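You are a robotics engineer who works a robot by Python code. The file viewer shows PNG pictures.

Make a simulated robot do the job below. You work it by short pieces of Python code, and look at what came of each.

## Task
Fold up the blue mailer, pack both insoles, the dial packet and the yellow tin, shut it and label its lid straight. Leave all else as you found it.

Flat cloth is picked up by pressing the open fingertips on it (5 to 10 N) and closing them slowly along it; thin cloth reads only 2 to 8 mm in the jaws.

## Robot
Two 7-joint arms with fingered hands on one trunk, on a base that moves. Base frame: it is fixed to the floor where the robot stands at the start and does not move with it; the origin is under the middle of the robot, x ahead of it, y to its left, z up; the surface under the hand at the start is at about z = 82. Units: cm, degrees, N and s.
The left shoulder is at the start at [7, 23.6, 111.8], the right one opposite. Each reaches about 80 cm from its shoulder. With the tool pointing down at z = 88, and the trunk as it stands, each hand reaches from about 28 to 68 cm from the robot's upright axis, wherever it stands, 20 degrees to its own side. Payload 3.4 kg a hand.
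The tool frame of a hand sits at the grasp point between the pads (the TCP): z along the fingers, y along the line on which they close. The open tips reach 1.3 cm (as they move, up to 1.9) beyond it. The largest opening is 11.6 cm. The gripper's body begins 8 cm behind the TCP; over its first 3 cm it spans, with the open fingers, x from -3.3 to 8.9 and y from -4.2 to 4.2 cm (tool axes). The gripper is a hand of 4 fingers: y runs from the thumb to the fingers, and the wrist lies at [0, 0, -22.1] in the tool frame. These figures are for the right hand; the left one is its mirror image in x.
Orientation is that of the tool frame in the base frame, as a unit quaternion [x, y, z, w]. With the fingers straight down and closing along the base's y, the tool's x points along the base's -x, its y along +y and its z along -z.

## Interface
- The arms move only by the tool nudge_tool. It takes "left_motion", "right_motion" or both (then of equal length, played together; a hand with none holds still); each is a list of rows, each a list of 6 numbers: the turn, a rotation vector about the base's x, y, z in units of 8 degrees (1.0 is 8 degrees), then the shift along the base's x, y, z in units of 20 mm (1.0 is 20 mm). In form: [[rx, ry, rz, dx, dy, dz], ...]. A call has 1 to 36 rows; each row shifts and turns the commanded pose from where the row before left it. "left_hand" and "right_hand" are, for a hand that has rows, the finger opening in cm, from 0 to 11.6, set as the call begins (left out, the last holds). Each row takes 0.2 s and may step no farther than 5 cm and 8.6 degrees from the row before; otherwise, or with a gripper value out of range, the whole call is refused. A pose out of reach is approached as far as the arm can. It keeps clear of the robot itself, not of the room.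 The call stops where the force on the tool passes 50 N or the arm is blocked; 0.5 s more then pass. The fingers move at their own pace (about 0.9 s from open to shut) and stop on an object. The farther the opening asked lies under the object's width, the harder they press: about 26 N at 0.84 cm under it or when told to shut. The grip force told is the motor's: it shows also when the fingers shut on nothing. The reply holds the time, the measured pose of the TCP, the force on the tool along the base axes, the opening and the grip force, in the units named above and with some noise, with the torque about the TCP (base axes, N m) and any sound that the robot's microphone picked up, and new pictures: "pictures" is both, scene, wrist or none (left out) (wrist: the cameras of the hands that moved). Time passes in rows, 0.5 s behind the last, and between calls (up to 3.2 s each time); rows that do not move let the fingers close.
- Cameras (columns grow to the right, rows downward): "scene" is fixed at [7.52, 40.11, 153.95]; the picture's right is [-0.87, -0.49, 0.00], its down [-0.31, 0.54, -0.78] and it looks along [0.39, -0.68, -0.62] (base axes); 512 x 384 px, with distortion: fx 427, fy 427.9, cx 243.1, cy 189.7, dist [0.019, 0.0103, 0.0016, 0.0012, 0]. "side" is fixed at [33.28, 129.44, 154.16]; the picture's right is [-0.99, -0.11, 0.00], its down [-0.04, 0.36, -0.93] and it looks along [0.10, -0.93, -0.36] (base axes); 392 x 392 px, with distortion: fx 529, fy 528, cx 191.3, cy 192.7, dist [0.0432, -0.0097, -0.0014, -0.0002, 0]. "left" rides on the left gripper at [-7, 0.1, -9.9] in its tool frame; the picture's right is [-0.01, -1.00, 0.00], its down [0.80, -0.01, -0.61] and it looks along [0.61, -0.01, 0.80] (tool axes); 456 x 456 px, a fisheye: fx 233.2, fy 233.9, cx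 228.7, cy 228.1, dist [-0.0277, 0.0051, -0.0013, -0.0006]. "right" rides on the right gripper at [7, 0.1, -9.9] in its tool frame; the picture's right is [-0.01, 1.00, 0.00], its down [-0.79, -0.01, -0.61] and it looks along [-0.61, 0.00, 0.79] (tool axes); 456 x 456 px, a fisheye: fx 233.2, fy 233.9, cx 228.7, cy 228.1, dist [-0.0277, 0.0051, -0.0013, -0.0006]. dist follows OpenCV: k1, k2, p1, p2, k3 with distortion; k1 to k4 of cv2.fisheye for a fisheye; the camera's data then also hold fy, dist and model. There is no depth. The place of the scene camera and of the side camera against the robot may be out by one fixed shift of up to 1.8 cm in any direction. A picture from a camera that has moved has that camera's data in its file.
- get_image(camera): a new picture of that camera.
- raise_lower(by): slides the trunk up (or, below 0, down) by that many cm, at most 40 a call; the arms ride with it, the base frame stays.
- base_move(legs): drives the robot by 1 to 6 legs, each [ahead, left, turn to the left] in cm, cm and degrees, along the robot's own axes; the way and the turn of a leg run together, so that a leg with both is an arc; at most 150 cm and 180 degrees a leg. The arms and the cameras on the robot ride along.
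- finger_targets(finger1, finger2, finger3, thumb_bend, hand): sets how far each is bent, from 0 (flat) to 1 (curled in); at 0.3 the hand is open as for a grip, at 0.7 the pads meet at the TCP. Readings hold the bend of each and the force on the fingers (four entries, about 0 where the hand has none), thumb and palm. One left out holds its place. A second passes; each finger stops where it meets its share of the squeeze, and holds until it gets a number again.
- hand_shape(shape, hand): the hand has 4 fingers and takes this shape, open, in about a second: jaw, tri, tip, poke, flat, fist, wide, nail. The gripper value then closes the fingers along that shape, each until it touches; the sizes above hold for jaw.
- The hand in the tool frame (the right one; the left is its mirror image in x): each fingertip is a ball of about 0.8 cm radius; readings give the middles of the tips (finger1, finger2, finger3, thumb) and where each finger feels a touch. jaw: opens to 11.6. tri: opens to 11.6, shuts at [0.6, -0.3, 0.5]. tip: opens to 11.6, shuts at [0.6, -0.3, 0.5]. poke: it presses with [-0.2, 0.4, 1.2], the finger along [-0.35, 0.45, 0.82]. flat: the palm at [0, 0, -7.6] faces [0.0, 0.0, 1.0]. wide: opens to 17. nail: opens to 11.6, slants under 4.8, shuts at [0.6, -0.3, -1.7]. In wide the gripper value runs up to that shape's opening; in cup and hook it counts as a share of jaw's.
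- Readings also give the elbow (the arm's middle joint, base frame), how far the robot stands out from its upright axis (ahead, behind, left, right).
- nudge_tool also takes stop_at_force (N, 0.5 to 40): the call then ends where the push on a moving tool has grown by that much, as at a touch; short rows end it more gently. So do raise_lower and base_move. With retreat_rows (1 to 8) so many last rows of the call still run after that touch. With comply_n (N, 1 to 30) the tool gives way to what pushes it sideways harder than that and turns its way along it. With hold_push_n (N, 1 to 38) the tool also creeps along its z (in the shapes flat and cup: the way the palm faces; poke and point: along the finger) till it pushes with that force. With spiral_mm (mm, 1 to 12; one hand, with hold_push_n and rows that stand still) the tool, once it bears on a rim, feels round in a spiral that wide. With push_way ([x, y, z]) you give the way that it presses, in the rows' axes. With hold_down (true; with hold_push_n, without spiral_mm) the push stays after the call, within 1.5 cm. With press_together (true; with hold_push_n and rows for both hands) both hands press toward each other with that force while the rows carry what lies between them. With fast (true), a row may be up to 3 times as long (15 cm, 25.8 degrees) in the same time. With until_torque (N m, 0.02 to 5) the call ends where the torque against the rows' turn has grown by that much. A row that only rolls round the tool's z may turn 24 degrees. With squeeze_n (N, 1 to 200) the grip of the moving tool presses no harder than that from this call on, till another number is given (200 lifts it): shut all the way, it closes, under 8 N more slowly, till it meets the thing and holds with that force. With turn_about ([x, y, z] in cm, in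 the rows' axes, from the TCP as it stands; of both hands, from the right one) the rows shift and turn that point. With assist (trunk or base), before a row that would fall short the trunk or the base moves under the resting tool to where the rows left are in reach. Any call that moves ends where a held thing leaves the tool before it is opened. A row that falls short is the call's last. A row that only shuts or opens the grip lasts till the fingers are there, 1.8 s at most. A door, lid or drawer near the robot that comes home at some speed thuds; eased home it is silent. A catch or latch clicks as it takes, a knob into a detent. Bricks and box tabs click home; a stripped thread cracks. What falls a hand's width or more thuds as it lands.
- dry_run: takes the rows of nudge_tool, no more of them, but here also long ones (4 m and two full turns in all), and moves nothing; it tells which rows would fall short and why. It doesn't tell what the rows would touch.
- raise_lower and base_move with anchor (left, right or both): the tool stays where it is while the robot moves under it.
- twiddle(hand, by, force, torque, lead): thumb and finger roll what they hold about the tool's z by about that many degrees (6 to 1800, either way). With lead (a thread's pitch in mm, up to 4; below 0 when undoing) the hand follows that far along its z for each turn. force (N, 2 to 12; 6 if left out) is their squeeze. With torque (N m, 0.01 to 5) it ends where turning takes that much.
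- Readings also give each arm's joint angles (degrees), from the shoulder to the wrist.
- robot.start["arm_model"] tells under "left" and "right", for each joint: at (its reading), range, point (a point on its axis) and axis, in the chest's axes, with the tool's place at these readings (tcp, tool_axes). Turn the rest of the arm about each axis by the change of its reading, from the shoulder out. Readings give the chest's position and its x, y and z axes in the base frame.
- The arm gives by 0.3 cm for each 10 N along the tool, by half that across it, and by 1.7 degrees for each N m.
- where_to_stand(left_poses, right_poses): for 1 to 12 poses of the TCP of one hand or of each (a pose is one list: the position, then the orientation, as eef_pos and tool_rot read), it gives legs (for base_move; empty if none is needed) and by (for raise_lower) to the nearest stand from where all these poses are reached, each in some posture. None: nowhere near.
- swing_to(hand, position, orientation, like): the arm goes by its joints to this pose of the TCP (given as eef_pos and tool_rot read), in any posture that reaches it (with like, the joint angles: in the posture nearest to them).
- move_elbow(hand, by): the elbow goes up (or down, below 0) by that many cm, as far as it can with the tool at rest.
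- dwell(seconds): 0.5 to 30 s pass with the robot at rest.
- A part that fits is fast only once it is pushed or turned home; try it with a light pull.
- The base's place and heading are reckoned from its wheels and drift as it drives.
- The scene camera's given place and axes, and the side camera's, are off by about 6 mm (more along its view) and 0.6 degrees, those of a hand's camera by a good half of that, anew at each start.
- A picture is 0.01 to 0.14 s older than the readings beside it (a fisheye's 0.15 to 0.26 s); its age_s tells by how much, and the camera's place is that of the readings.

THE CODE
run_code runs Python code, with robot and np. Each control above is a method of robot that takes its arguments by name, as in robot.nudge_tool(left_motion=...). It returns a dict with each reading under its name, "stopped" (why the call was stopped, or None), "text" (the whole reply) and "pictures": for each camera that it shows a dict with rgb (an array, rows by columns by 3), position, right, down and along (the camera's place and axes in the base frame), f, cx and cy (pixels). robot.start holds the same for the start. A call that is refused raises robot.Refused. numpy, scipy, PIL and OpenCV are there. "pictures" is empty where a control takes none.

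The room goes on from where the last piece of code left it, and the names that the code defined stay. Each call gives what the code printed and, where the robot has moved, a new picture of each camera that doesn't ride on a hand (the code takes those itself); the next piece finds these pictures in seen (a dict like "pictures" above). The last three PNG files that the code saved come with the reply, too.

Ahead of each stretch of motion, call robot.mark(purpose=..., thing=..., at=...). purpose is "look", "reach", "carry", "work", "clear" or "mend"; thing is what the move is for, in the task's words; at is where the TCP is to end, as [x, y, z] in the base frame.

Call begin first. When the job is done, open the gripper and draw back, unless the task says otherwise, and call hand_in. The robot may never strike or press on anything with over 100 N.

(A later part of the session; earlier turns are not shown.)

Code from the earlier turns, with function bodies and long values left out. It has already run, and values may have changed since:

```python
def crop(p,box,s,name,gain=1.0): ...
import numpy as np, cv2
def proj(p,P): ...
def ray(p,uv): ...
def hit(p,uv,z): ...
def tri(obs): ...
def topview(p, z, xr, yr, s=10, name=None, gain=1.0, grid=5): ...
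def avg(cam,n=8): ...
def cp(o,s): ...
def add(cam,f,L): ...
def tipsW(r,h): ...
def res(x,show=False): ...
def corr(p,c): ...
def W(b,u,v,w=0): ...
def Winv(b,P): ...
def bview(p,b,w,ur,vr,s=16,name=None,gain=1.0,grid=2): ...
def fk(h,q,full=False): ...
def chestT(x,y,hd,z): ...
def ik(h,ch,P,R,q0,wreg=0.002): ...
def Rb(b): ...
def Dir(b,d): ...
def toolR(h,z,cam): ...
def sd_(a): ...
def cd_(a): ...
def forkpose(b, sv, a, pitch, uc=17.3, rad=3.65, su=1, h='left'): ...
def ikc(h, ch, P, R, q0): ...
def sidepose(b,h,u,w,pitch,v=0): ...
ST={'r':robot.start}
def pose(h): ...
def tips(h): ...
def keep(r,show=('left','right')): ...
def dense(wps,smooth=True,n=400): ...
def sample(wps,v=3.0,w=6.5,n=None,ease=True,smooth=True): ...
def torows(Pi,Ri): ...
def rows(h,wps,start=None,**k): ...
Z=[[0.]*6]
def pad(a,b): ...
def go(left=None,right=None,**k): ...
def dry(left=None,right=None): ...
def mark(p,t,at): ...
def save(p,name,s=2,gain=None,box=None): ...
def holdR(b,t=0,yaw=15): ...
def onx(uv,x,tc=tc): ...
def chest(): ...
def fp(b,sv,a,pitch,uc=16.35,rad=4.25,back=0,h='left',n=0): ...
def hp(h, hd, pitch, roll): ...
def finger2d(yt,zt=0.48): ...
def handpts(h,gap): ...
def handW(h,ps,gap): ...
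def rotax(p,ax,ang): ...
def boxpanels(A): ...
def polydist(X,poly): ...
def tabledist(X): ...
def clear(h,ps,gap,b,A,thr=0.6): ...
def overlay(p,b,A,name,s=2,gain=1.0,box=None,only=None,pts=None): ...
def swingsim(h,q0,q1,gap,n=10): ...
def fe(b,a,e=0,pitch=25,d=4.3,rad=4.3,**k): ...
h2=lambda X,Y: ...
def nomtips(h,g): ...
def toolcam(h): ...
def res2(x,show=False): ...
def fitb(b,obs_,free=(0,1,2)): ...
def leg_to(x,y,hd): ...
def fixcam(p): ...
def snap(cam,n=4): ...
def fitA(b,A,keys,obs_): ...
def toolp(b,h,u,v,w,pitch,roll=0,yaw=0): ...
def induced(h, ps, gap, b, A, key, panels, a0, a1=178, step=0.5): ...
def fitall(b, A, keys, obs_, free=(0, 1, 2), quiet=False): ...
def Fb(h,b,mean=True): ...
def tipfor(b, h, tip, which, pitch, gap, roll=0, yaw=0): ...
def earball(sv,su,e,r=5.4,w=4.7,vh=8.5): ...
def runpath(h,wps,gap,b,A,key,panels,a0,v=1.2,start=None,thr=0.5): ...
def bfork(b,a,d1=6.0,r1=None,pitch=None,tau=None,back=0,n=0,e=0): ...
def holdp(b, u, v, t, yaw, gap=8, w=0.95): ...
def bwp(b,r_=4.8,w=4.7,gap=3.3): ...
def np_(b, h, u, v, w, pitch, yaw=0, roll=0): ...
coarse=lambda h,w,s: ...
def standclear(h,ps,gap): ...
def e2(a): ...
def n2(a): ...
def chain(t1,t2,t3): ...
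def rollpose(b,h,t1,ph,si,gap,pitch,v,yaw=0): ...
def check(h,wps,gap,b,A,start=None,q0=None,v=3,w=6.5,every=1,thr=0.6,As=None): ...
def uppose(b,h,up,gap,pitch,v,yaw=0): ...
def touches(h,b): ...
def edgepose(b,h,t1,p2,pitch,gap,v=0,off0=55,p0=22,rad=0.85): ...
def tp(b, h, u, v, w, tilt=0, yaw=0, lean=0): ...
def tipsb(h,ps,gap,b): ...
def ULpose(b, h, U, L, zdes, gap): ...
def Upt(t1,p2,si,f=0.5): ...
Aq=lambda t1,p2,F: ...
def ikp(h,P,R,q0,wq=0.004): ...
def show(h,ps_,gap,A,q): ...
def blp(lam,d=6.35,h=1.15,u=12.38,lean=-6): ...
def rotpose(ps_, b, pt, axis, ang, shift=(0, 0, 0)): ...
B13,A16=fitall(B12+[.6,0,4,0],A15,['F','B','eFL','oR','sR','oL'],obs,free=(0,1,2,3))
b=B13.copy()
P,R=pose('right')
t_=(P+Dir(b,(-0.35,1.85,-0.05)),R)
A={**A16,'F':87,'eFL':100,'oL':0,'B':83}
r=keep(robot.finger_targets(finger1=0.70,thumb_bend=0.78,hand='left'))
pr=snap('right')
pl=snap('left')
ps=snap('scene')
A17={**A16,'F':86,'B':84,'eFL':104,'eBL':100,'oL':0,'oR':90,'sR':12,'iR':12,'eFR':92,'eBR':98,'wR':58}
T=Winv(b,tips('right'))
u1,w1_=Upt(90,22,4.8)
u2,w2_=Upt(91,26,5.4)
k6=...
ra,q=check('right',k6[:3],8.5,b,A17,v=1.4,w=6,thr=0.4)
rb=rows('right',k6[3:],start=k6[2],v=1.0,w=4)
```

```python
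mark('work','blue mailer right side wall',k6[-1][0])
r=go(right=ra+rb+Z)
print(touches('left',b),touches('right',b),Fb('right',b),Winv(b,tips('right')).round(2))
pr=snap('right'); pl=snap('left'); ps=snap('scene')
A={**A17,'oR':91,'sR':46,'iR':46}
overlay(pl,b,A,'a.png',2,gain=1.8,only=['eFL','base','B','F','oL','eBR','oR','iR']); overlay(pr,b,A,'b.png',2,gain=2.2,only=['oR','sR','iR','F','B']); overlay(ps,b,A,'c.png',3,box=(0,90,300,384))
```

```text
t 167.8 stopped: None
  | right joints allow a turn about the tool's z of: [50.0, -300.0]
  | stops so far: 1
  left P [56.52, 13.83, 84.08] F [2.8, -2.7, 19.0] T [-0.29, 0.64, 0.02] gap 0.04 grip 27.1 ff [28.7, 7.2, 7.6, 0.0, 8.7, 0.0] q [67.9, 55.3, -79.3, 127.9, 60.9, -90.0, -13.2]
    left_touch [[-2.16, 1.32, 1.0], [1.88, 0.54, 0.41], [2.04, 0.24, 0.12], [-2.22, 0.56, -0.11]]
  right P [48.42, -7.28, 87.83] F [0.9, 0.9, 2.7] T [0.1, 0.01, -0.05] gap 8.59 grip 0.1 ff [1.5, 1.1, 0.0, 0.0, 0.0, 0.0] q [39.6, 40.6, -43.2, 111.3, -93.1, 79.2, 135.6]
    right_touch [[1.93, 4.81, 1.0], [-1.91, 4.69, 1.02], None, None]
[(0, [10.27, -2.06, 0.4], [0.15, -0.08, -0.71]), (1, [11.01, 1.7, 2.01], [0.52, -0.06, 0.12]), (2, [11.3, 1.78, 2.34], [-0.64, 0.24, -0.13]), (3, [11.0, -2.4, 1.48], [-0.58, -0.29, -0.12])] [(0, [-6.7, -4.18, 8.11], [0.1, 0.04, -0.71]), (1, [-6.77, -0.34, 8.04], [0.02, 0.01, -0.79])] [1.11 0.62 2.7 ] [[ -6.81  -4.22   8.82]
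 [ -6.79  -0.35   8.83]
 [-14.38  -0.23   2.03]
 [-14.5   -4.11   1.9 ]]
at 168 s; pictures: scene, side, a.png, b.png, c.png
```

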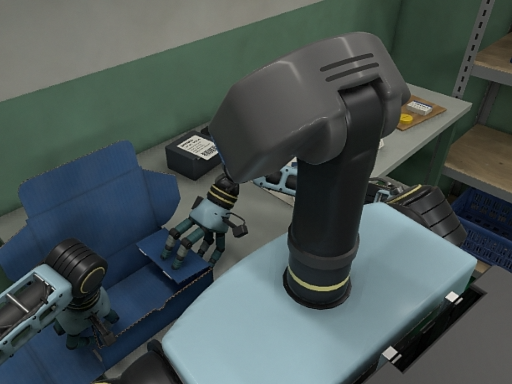

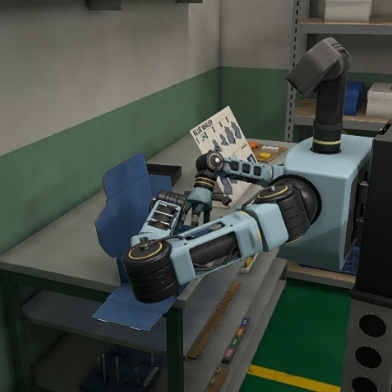

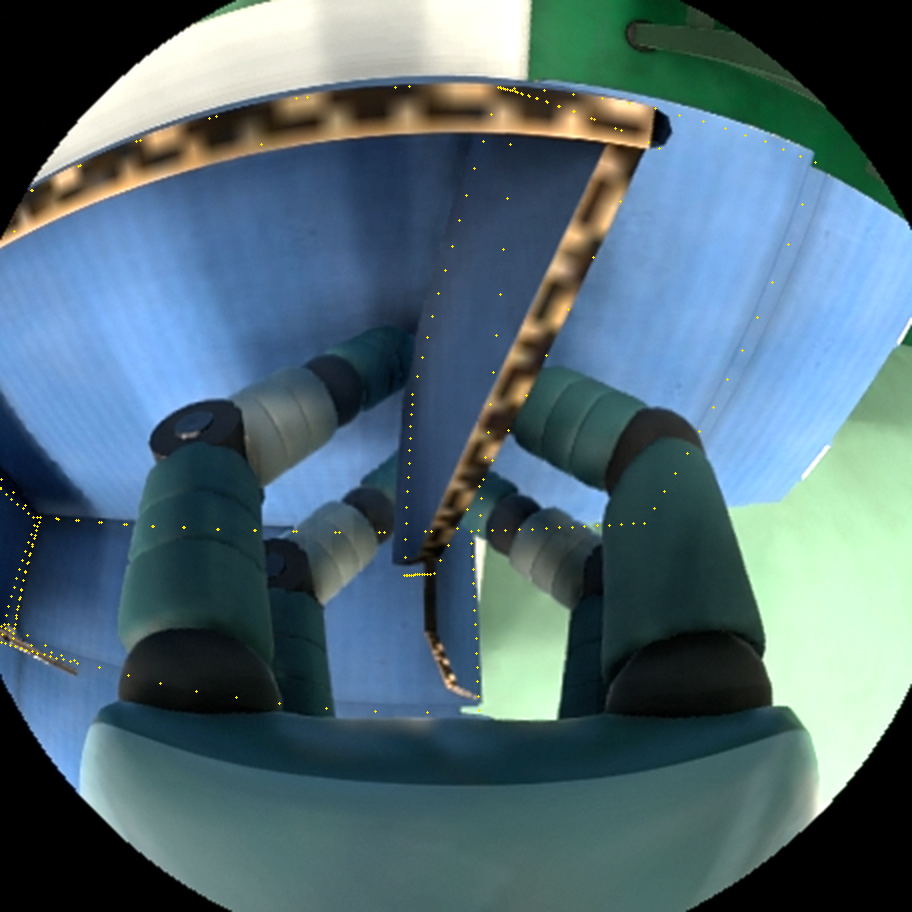

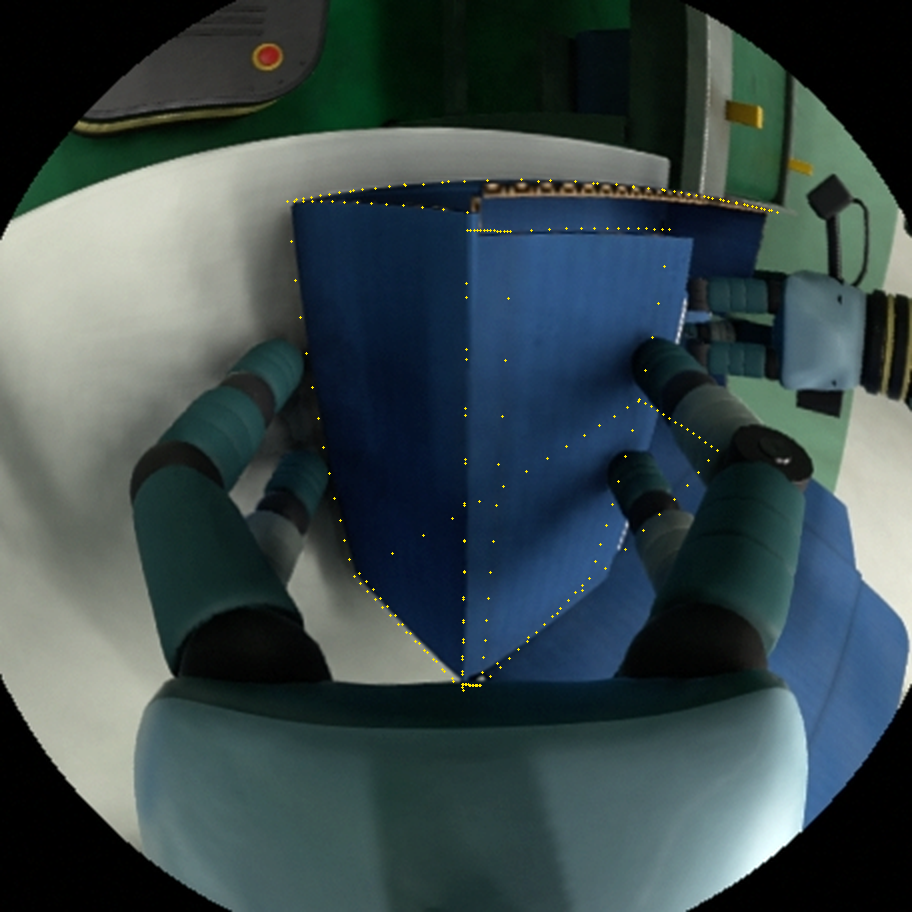

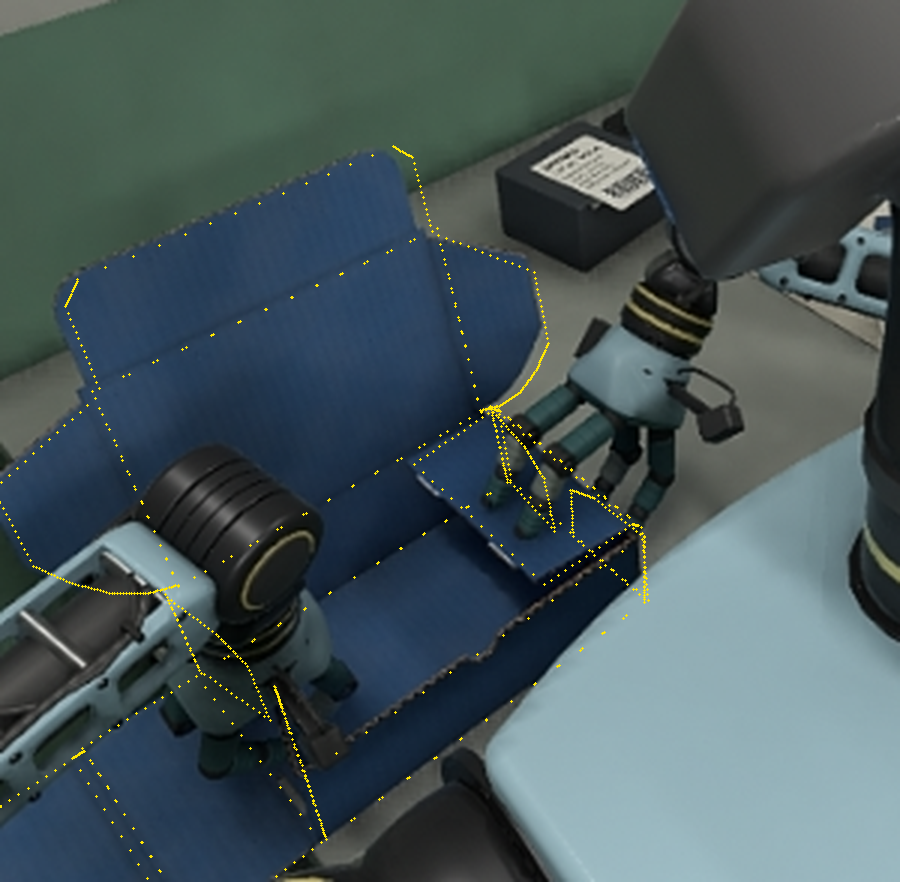

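```python
save(pr,'a.png',8,gain=2.5,box=(205,80,305,140)); save(pl,'b.png',10,gain=2.5,box=(0,290,70,360))
obs=[(pr,'oR',(-12.65,-8),h2(292,207)),(pr,'oR',(-20.1,-8),h2(470,213)),(pr,'iR',(-27.85,-7.4),h2(692,238)),(pr,'iR',(-27.85,7.4),h2(607,575)),(pr,'oR',(-12.65,8),h2(355,573)),(pl,'iR',(-27.85,7.4),h2(77,672)),
(ps,'iR',(-27.85,7.4),cp((0,90),3)(408,463)),(ps,'iR',(-27.85,-7.4),cp((0,90),3)(535,587))]
_,A18=fitall(b,{**A,'sR':60,'iR':25},['oR','sR','iR'],obs,free=())
```

```text
fit [ 53.57   2.66 -15.93  82.13] {'oR': 91.9, 'sR': 83.2, 'iR': -0.0}
 res [-2.5, -2.8, 1.3, -0.4, -0.8, -1.8, -2.1, 3.2, -0.5, 1.7, 1.4, 2.1, 0.5, -0.9, 1.7, -1.8]
at 168 s; pictures: a.png, b.png
```

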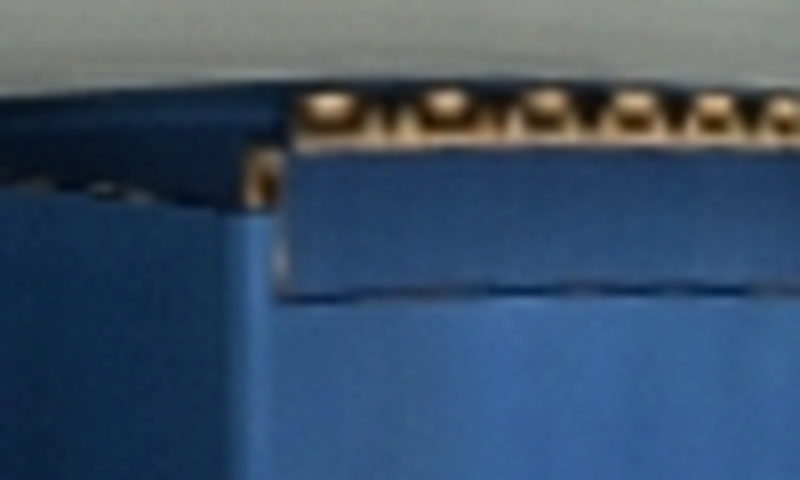

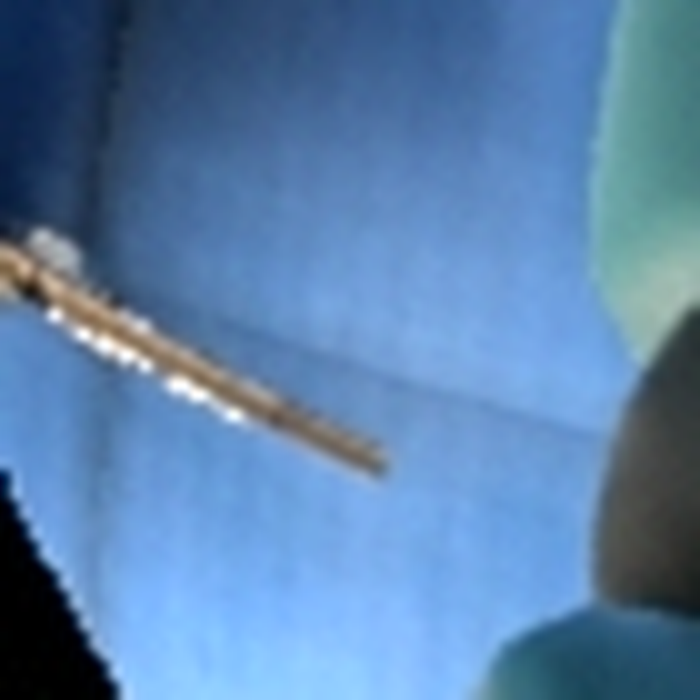

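```python
src='''
def foldpose(b,h,sg,si,gap,v,pitch=None,uo=13.5):
    # inner tips on the inner panel (sg below level), outer tips on the outer wall
    su=1 if h=='left' else -1; D=gap+1.6
    U=np.array([11.7-si*cd_(sg)-0.9*sd_(sg),7.42-si*sd_(sg)+0.9*cd_(sg)])
    if pitch is None: pitch=np.degrees(np.arcsin(min(1,(uo-U[0])/D)))
    L=U+D*np.array([sd_(pitch),-cd_(pitch)]); m=(U+L)/2; print(sg,'U',U.round(2),'L',L.round(2),'pitch %.0f'%pitch)
    return np_(b,h,su*m[0],v,m[1],pitch)
'''
exec(src); open('lib.py','a').write(src)
s2=[foldpose(b,'right',12,4.7,5.6,-2.3,pitch=57),foldpose(b,'right',30,4.85,5.6,-2.3)]
s3=[foldpose(b,'right',50,4.4,3.2,-2.3,pitch=72),foldpose(b,'right',62,4.5,3.2,-2.3,pitch=79)]
q=np.array(ST['r']['right_joint angles'])
for p_,g,sg in zip(s2+s3,(5.6,5.6,3.2,3.2),(12,30,50,62)): q=show('right',p_,g,{**A17,'oR':91,'sR':90,'iR':sg},q)
mark('work','blue mailer right side wall',s2[-1][0])
r=go(right=rows('right',s2[:1],n=1)+rows('right',s2[1:],start=s2[0],n=2),right_hand=5.6)
print(touches('right',b),Fb('right',b),Winv(b,tips('right')).round(2))
pr=snap('right'); pl=snap('left'); ps=snap('scene')
A={**A17,'oR':91,'sR':90,'iR':30}
overlay(pl,b,A,'a.png',4,gain=2.2,only=['eBR','oR','iR'],box=(0,180,160,380)); overlay(pr,b,A,'b.png',2,gain=2.2,only=['oR','sR','iR','F','B']); overlay(ps,b,A,'c.png',6,gain=1.5,box=(110,190,260,320))
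```

```text
12 U [6.92 7.32] L [12.95  3.4 ] pitch 57
30 U [7.05 5.77] L [13.5   2.58] pitch 64
50 U [8.18 4.63] L [12.75  3.14] pitch 72
62 U [8.79 3.87] L [13.5   2.95] pitch 79
[[-6.9, -4.2, 7.3], [-6.9, -0.4, 7.3], [-13.0, -0.4, 3.4], [-13.0, -4.2, 3.4]] ['eFR:tip -0.16', 'oR:tip -0.54', 'iR:tip 0.09'] [ 45.  37. -48. 111. -99.  85. 143.] e 0.0 0.0 [-43. -23.  15.]
[[-7.0, -4.2, 5.8], [-7.0, -0.4, 5.8], [-13.5, -0.4, 2.6], [-13.5, -4.2, 2.6]] ['eFR:tip 0.39', 'oR:tip -0.01', 'iR:tip 0.13'] [  48.   35.  -51.  110. -103.   89.  145.] e 0.0 0.0 [-42. -22.  15.]
[[-8.2, -4.2, 4.6], [-8.2, -0.4, 4.6], [-12.7, -0.4, 3.1], [-12.7, -4.2, 3.1]] ['eFR:tip -0.36', 'oR:tip -0.75', 'iR:tip 0.16'] [  53.   32.  -56.  109. -107.   95.  150.] e 0.0 0.0 [-40. -20.  16.]
[[-8.8, -4.2, 3.9], [-8.8, -0.4, 3.9], [-13.5, -0.4, 3.0], [-13.5, -4.2, 3.0]] ['eFR:tip 0.39', 'oR:tip 0.01', 'iR:tip 0.18'] [  56.   29.  -59.  108. -110.  100.  152.] e 0.0 0.0 [-39. -19.  17.]
t 169.9 stopped: None
  | right joints allow a turn about the tool's z of: [40.0, -320.0]
  | stops so far: 1
  left P [56.52, 13.83, 84.07] F [1.5, -3.3, 19.3] T [-0.29, 0.65, 0.05] gap 0.04 grip 26.3 ff [30.1, 6.9, 7.3, 0.1, 8.9, 0.0] q [67.8, 55.4, -79.3, 127.9, 61.0, -90.0, -13.3]
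    left_touch [[-2.28, 1.32, 1.0], [1.83, 0.45, 0.48], [2.07, 0.23, 0.11], [-2.06, 0.52, -0.07]]
  right P [48.52, -6.83, 86.64] F [-0.2, -0.2, 2.1] T [0.07, -0.02, 0.02] gap 5.54 grip 0.8 ff [1.0, 1.0, 0.1, 0.0, 0.2, 0.0] q [48.7, 35.1, -52.2, 111.0, -103.4, 88.7, 146.4]
    right_touch [[2.0, 3.27, 0.81], [-1.89, 3.24, 0.99], None, None]
[(0, [-7.21, -4.24, 5.22], [-0.43, -0.03, -0.56]), (1, [-7.17, -0.35, 5.05], [-0.39, -0.0, -0.78])] [-0.25 -0.14  2.1 ] [[ -6.79  -4.21   5.78]
 [ -6.78  -0.35   5.83]
 [-13.39  -0.31   2.66]
 [-13.38  -4.19   2.67]]
at 170 s; pictures: scene, side, a.png, b.png, c.png
```

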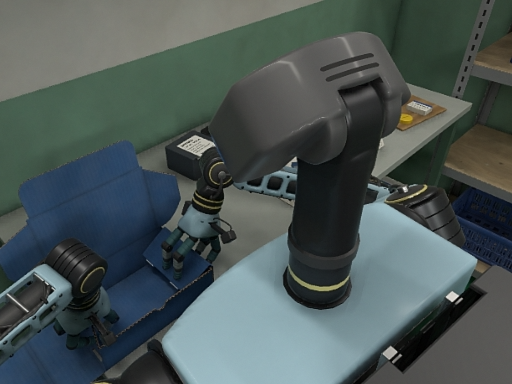

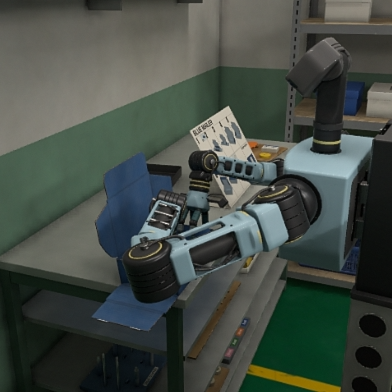

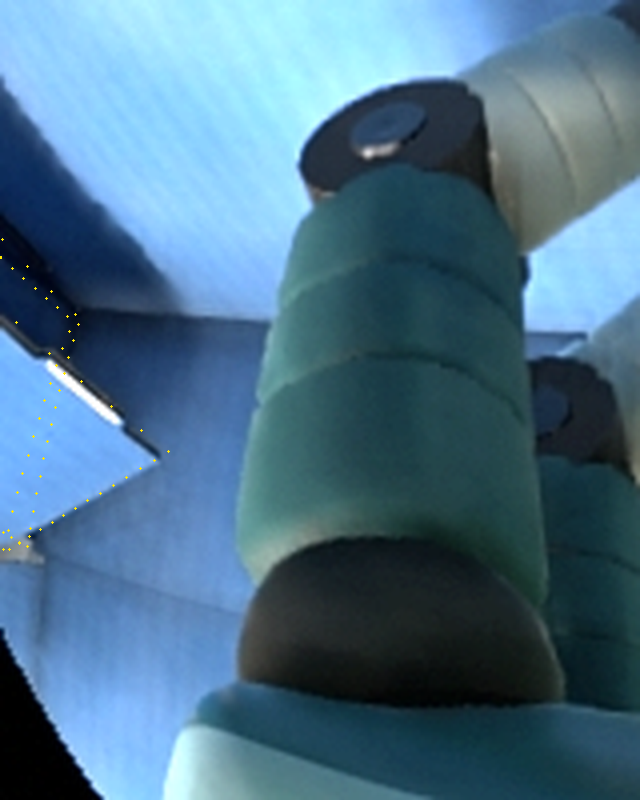

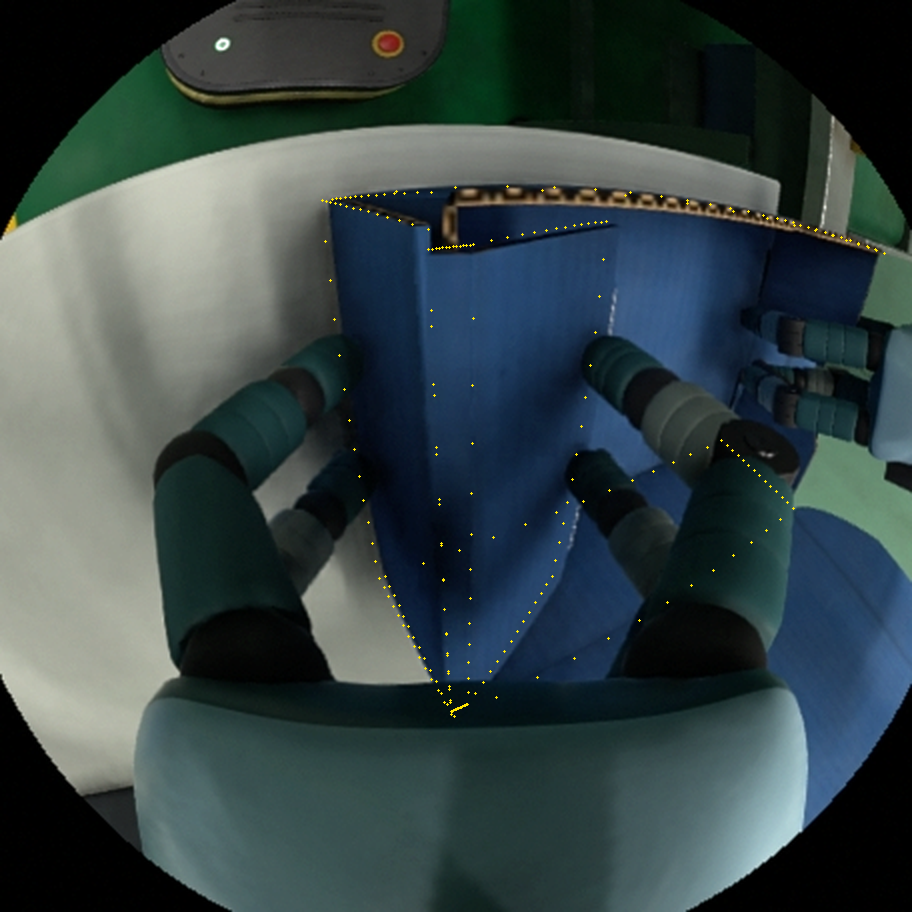

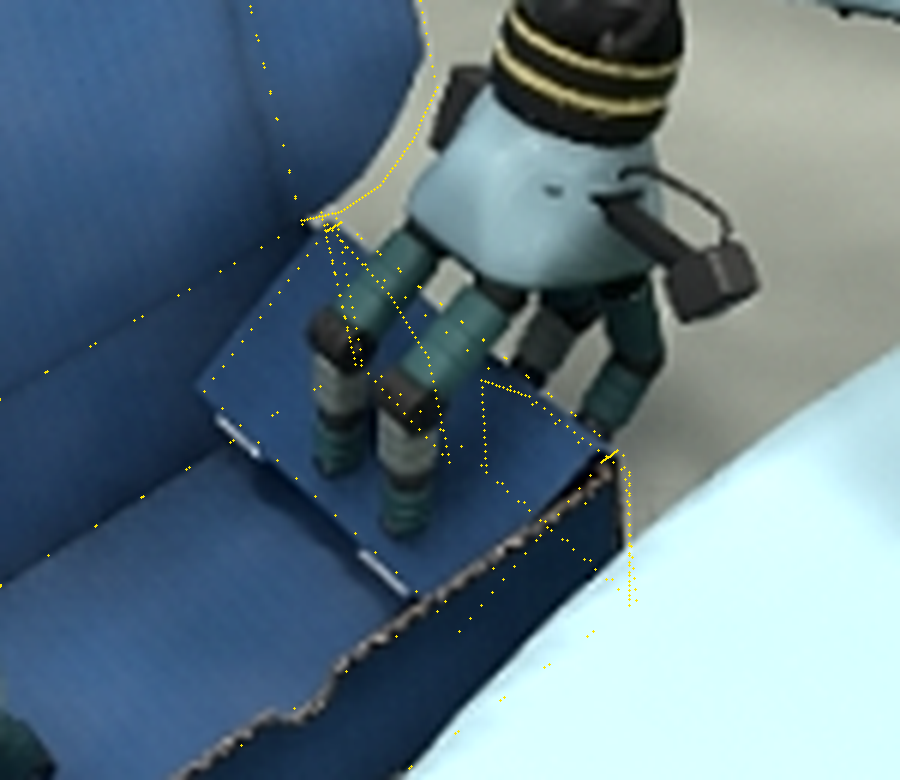

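```python
mark('work','blue mailer right side wall',s3[-1][0])
r=go(right=rows('right',s3[1:],n=2),right_hand=3.2)
print(touches('right',b),Fb('right',b),Winv(b,tips('right')).round(2))
pr=snap('right'); pl=snap('left'); ps=snap('scene')
A={**A17,'oR':91,'sR':90,'iR':62}
overlay(pl,b,A,'a.png',4,gain=2.2,only=['eBR','oR','iR'],box=(0,180,160,380)); overlay(pr,b,A,'b.png',2,gain=2.2,only=['oR','sR','iR','F','B']); overlay(ps,b,A,'c.png',6,gain=1.5,box=(110,190,260,320))
```

```text
t 171.2 stopped: stopped in row 2 (right hand): the held thing left the tool; the commanded pose is now the measured one
  | right joints allow a turn about the tool's z of: [30.0, -320.0]
  | stops so far: 1
  | stopped in row 2 (right hand): the held thing left the tool; the commanded pose is now the measured one
  left P [56.62, 13.72, 84.3] F [0.1, 0.9, 4.3] T [-0.09, 0.34, 0.0] gap 0.11 grip 18.8 ff [17.3, 6.3, 6.5, 0.0, 7.8, 0.2] q [67.9, 55.6, -78.8, 127.7, 62.3, -89.8, -13.7]
    left_touch [[-2.12, 1.28, 1.07], [1.79, 0.54, 0.5], [1.98, 0.16, 0.11], [-2.05, 0.55, -0.12]]
  right P [48.43, -7.37, 86.12] F [-1.3, 2.4, 2.2] T [0.06, -0.01, 0.0] gap 4.27 grip 5.2 ff [1.6, 1.4, 0.5, 0.1, 0.1, 0.0] q [55.9, 29.7, -59.3, 109.1, -109.5, 98.9, 152.6]
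    right_touch [[1.9, 2.53, 0.86], [-1.88, 2.41, 0.83], [-1.87, -1.79, 0.39], None]
[(0, [-8.4, -4.08, 3.66], [-0.5, -0.04, -0.45]), (1, [-8.53, -0.3, 3.67], [-0.56, -0.03, -0.51]), (2, [-12.73, -0.32, 3.25], [0.67, 0.01, -0.0])] [ 1.95 -1.91  2.2 ] [[ -7.9   -4.04   4.11]
 [ -7.97  -0.27   4.18]
 [-13.41  -0.33   3.25]
 [-13.63  -4.08   3.  ]]
at 172 s; pictures: scene, side, a.png, b.png, c.png
```

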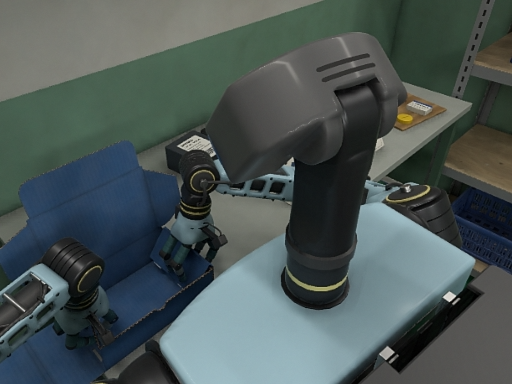

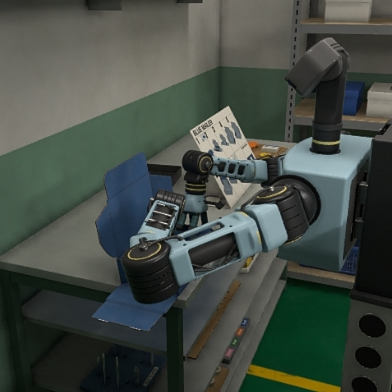

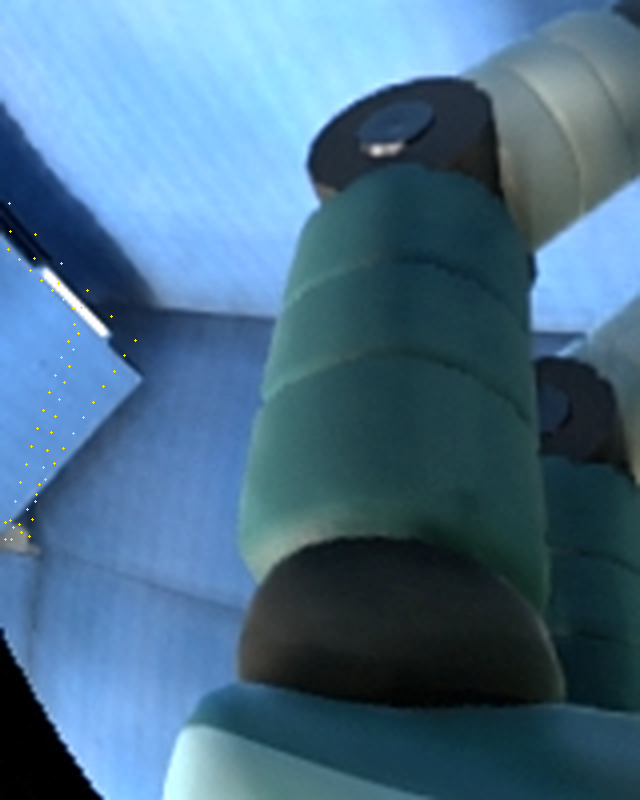

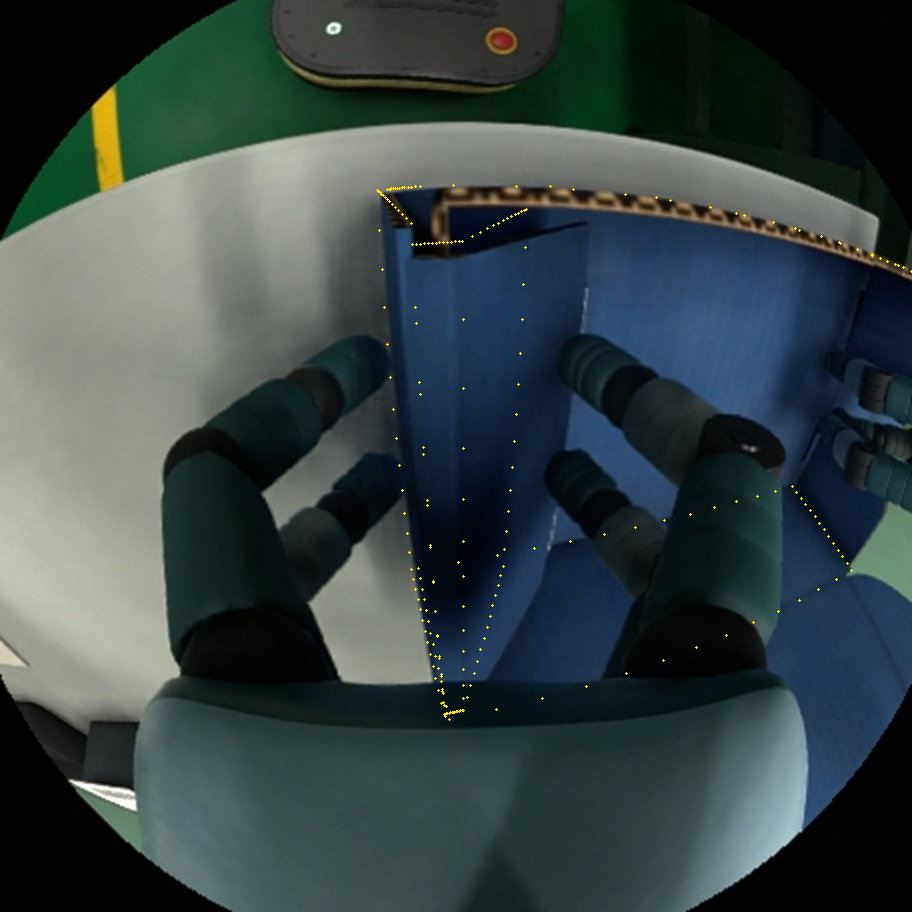

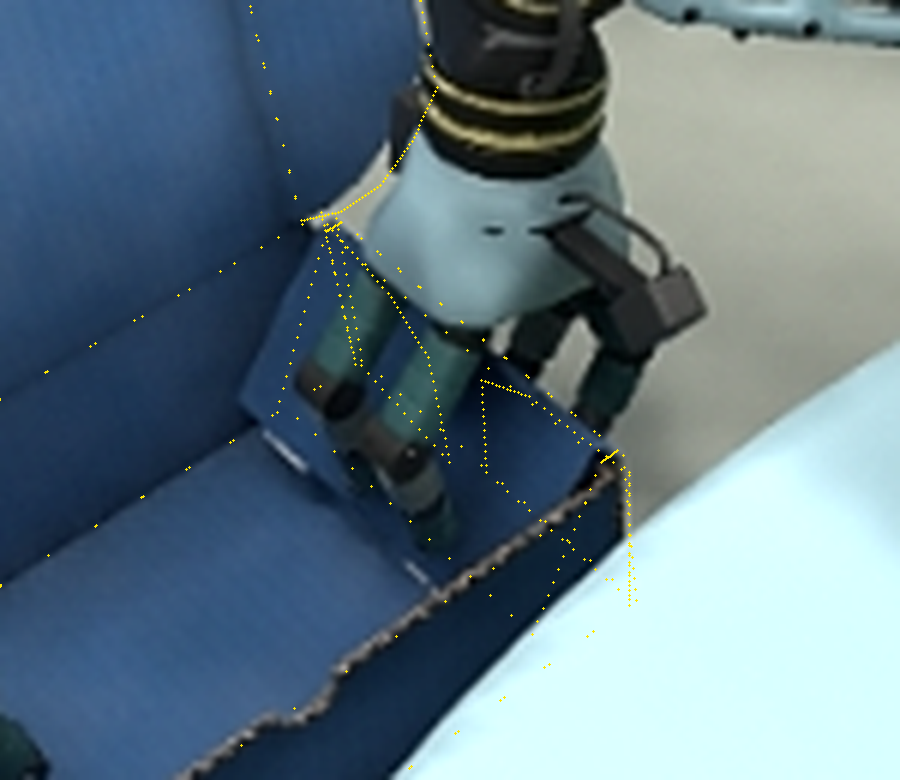

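```python
t_=np_(b,'right',-12.15,-2.3,2.9,86)
rl=[[0,0,0,0,0,-0.23]]+Z*4
mark('work','blue mailer right side wall',t_[0])
r=go(left=rl,right=rows('right',[t_],n=3)+Z*2,right_hand=0)
print(touches('right',b),Fb('right',b),Winv(b,tips('right')).round(2))
pr=snap('right'); pl=snap('left'); ps=snap('scene')
A={**A17,'oR':91,'sR':90,'iR':89}
overlay(pl,b,A,'a.png',4,gain=2.2,only=['eBR','oR','iR'],box=(0,180,160,380)); overlay(pr,b,A,'b.png',2,gain=2.2,only=['oR','sR','iR','F','B']); overlay(ps,b,A,'c.png',6,gain=1.5,box=(110,190,260,320))
```

```text
t 172.9 stopped: None
  | left joints allow a turn about the tool's z of: [160.0, -210.0]
  | right joints allow a turn about the tool's z of: [20.0, -330.0]
  | stops so far: 1
  left P [56.6, 13.68, 84.27] F [1.3, -0.2, 14.5] T [-0.21, 0.57, 0.02] gap 0.08 grip 24.4 ff [27.2, 6.2, 6.7, 0.0, 9.3, 0.0] q [67.7, 55.5, -78.8, 127.6, 62.0, -89.4, -13.7]
    left_mean force [1.16, -0.67, 14.5]
    left_touch [[-2.2, 1.34, 1.1], [1.8, 0.42, 0.52], [1.96, 0.22, 0.16], [-2.06, 0.51, -0.13]]
  right P [48.14, -8.19, 85.77] F [3.5, 6.2, 7.2] T [0.24, -0.1, -0.07] gap 4.38 grip 5.3 ff [5.0, 4.8, 0.1, 0.0, 0.1, 0.0] q [58.5, 27.8, -62.7, 107.9, -111.9, 103.6, 154.1]
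    right_mean force [4.19, 4.96, 6.75]
    right_touch [[1.91, 2.83, 0.67], [-1.97, 2.88, 0.65], None, None]
[(0, [-9.05, -4.16, 3.2], [-0.57, 0.03, -0.3]), (1, [-8.99, -0.28, 3.23], [-0.51, 0.09, -0.35])] [5.92 2.67 6.75] [[ -8.49  -4.19   3.49]
 [ -8.48  -0.37   3.58]
 [-14.34  -0.37   3.2 ]
 [-14.61  -4.12   2.97]]
at 174 s; pictures: scene, side, a.png, b.png, c.png
```

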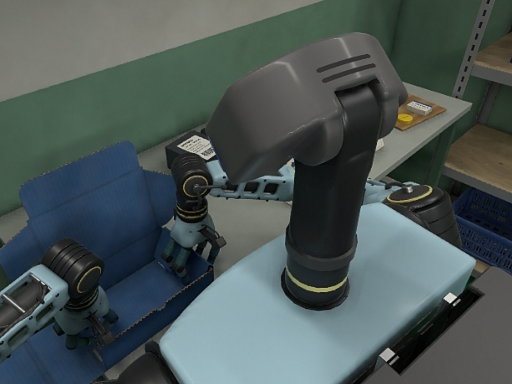

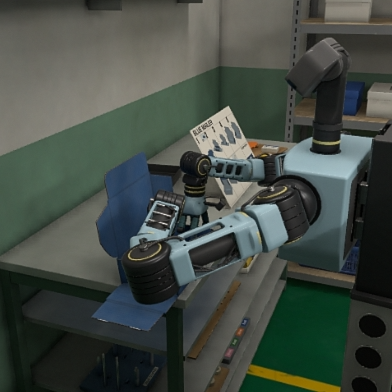

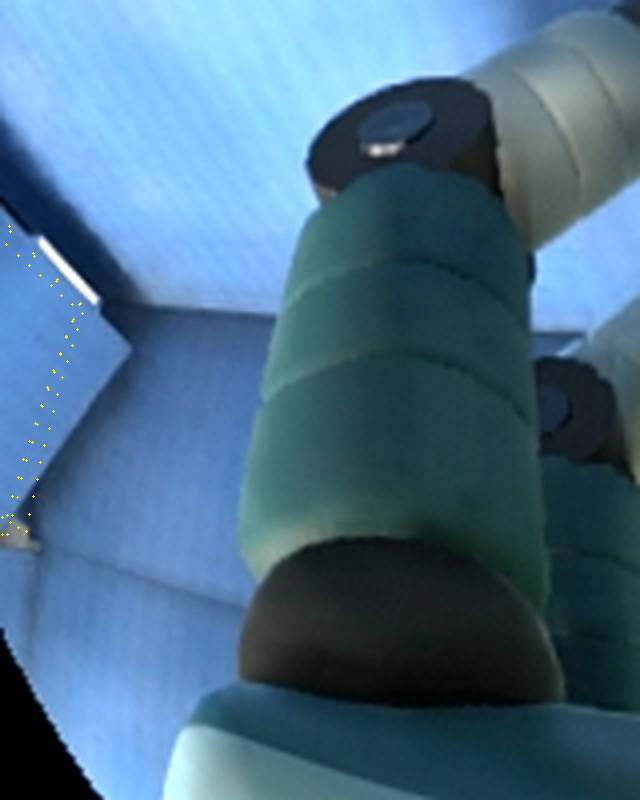

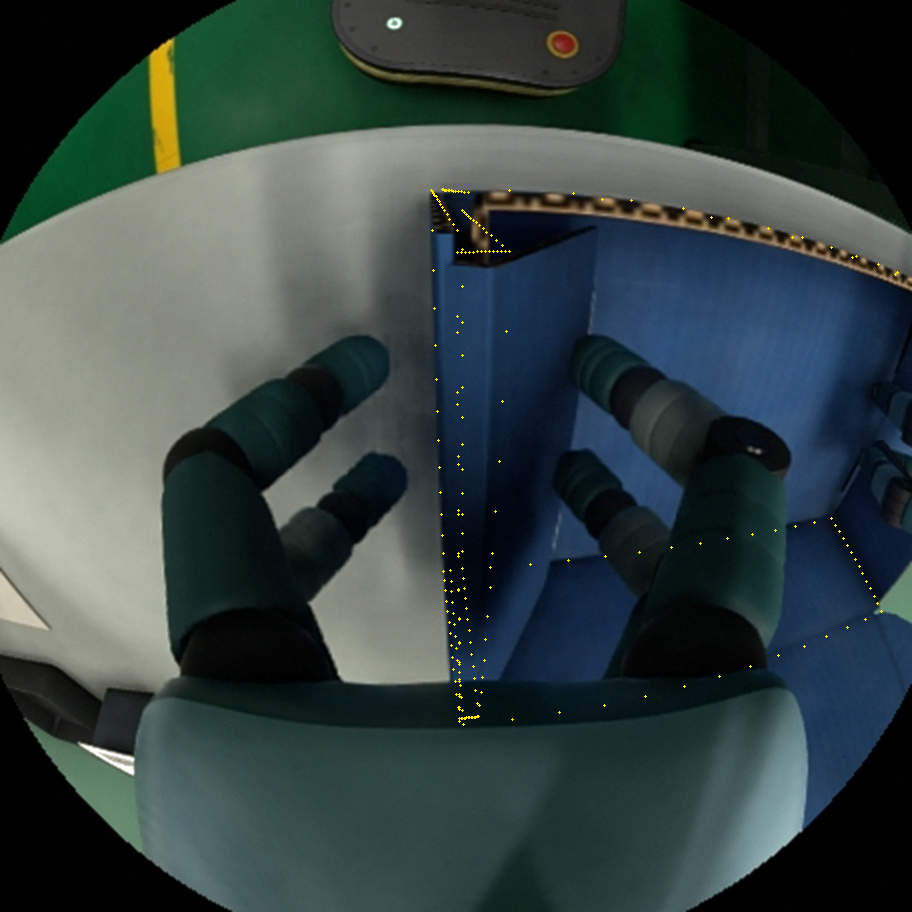

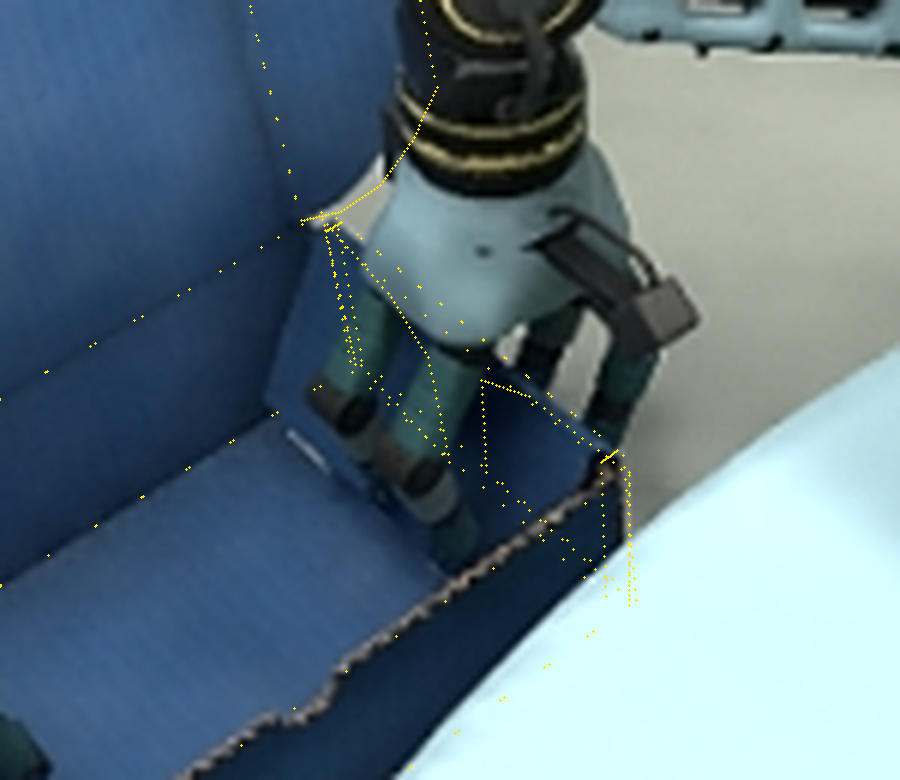

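```python
print(r['text'])
pr=snap('right',8); save(pr,'a.png',9,gain=2.8,box=(205,85,305,165)); save(pr,'b.png',6,gain=3.5,box=(200,220,330,345)); pl=snap('left',8); save(pl,'c.png',9,gain=2.6,box=(0,215,70,330))
```

```text
clock: 172.9
left_eef_pos: [56.6, 13.68, 84.27]
left_tool_rot: [0.983, -0.136, 0.119, 0.01]
left_force: [1.3, -0.2, 14.5]
left_mean force: [1.16, -0.67, 14.5]
left_wrist_torque: [-0.21, 0.57, 0.02]
left_finger_gap: 0.08
left_grasp_force: 24.4
left_shape: fingers
left_bend: [0.66, 0.68, 0.73, 0.81]
left_finger forces: [27.2, 6.2, 6.7, 0.0, 9.3, 0.0]
left_fingertips: [[-1.96, 1.54, 0.37], [1.89, 1.12, 0.53], [1.84, -0.4, -0.05], [-1.91, -0.02, -0.14]]
left_touch: [[-2.2, 1.34, 1.1], [1.8, 0.42, 0.52], [1.96, 0.22, 0.16], [-2.06, 0.51, -0.13]]
left_joint angles: [67.7, 55.5, -78.8, 127.6, 62.0, -89.4, -13.7]
left_elbow: [49.78, 45.28, 105.56]
right_eef_pos: [48.14, -8.19, 85.77]
right_tool_rot: [0.137, 0.99, 0.04, 0.007]
right_force: [3.5, 6.2, 7.2]
right_mean force: [4.19, 4.96, 6.75]
right_wrist_torque: [0.24, -0.1, -0.07]
right_finger_gap: 4.38
right_grasp_force: 5.3
right_shape: jaw
right_bend: [0.52, 0.52, 0.59, 0.56]
right_finger forces: [5.0, 4.8, 0.1, 0.0, 0.1, 0.0]
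right_fingertips: [[1.94, 3.42, 0.42], [-1.88, 3.42, 0.34], [-1.86, -2.45, 0.25], [1.89, -2.73, 0.44]]
right_touch: [[1.91, 2.83, 0.67], [-1.97, 2.88, 0.65], -, -]
right_joint angles: [58.5, 27.8, -62.7, 107.9, -111.9, 103.6, 154.1]
right_elbow: [25.69, -29.92, 99.5]
left joints allow a turn about the tool's z of: [160.0, -210.0]
right joints allow a turn about the tool's z of: [20.0, -330.0]
trunk travel left (down, up): [-62.4, 31.6]
robot x, y, heading: [11.25, 12.67, -21.6]
stands out: [46.7, 26.3, 51.2, 40.9]
chest position: [11.35, 12.69, 111.76]
chest axes: [[0.9291, -0.3697, -0.0011], [0.3697, 0.9291, -0.0014], [0.0016, 0.0009, 1.0]]
stops so far: 1
at 177 s; pictures: a.png, b.png, c.png
```

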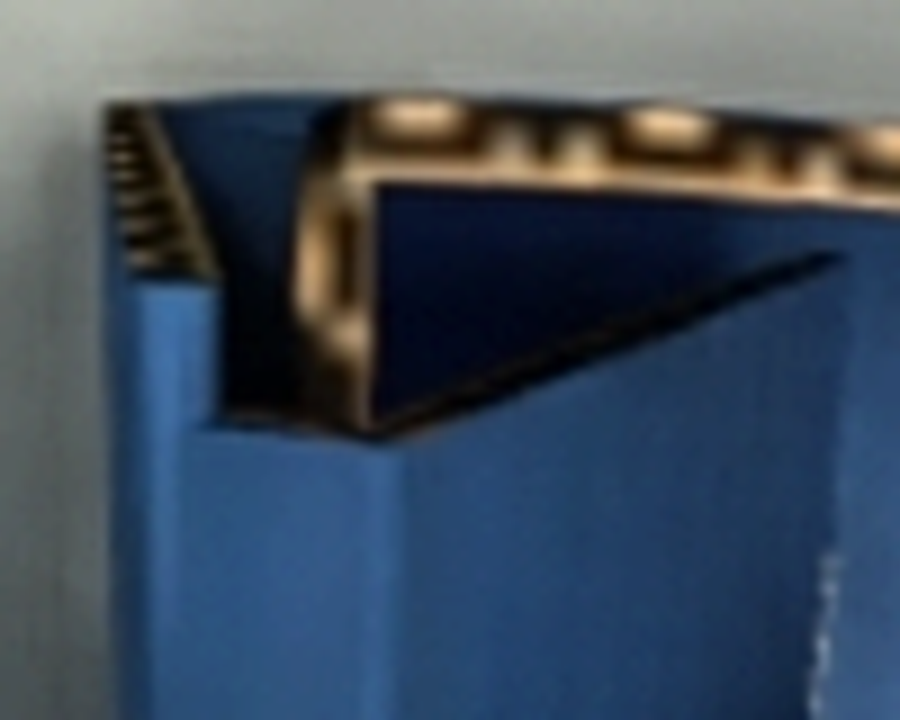

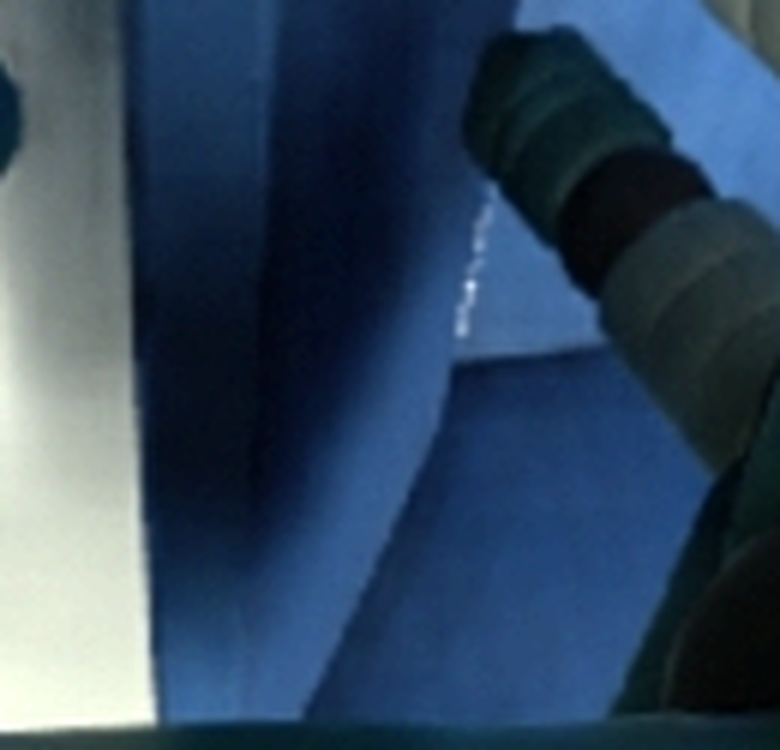

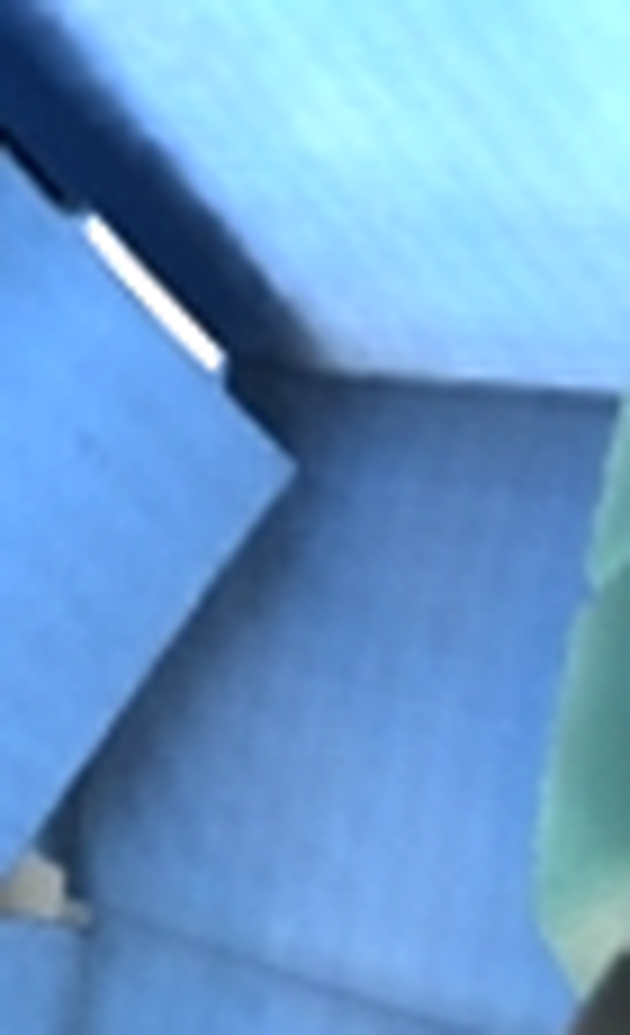

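```python
g=robot.get_image(camera='right'); print([k for k in g if k!='pictures']); print(g['text'][:1500])
ps=snap('scene',8); save(ps,'a.png',10,gain=2.0,box=(140,220,225,300))
ca=cp((205,85),9); cb=cp((200,220),6); cc=cp((0,215),9)
X,e=tri([(pr,cb(447,410)),(pl,cc(297,465))]); print('rear corner',Winv(b,X).round(2),e)
obs=[(pr,'oR',(-12.65,-8),ca(125,103)),(pr,'oR',(-20.1,-8),ca(170,278)),(pr,'iR',(-27.85,-7.4),ca(845,255)),(pr,'iR',(-20.8,-7.7),ca(378,435)),(pr,'sR',(-20.1,-7.7),ca(185,425)),(pr,'iR',(-27.85,7.4),cb(447,410)),(pl,'iR',(-27.85,7.4),cc(297,465)),(pr,'F',(-12.35,-15.2),ca(335,140))]
Bx,A19=fitall(b,{**A17,'oR':89,'sR':90,'iR':57},['oR','sR','iR','F'],obs,free=(1,))
Pn=boxpanels(A19); print(Pn['sR'].round(2),Pn['iR'].round(2))
```

```text
['stopped', 'text', 'taken']
taken
rear corner [-8.14  7.07  1.58] [0.04243782159207999, 0.042501130659490564]
fit [ 53.57   2.8  -15.93  82.13] {'oR': 89.0, 'sR': 55.6, 'iR': 94.1, 'F': 87.3}
 res [-0.2, -2.1, 0.3, -1.9, 0.4, -2.5, 1.1, -5.6, -1.2, -7.5, -2.8, 5.0, -0.8, 3.0, -2.5, -0.0]
[[-12.78   7.7    7.45]
 [-12.21   7.7    7.85]
 [-12.21  -7.7    7.85]
 [-12.78  -7.7    7.45]] [[-12.21   7.7    7.85]
 [ -8.55   7.4    1.83]
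 [ -8.55  -7.4    1.83]
 [-12.21  -7.7    7.85]]
at 179 s; pictures: a.png
```

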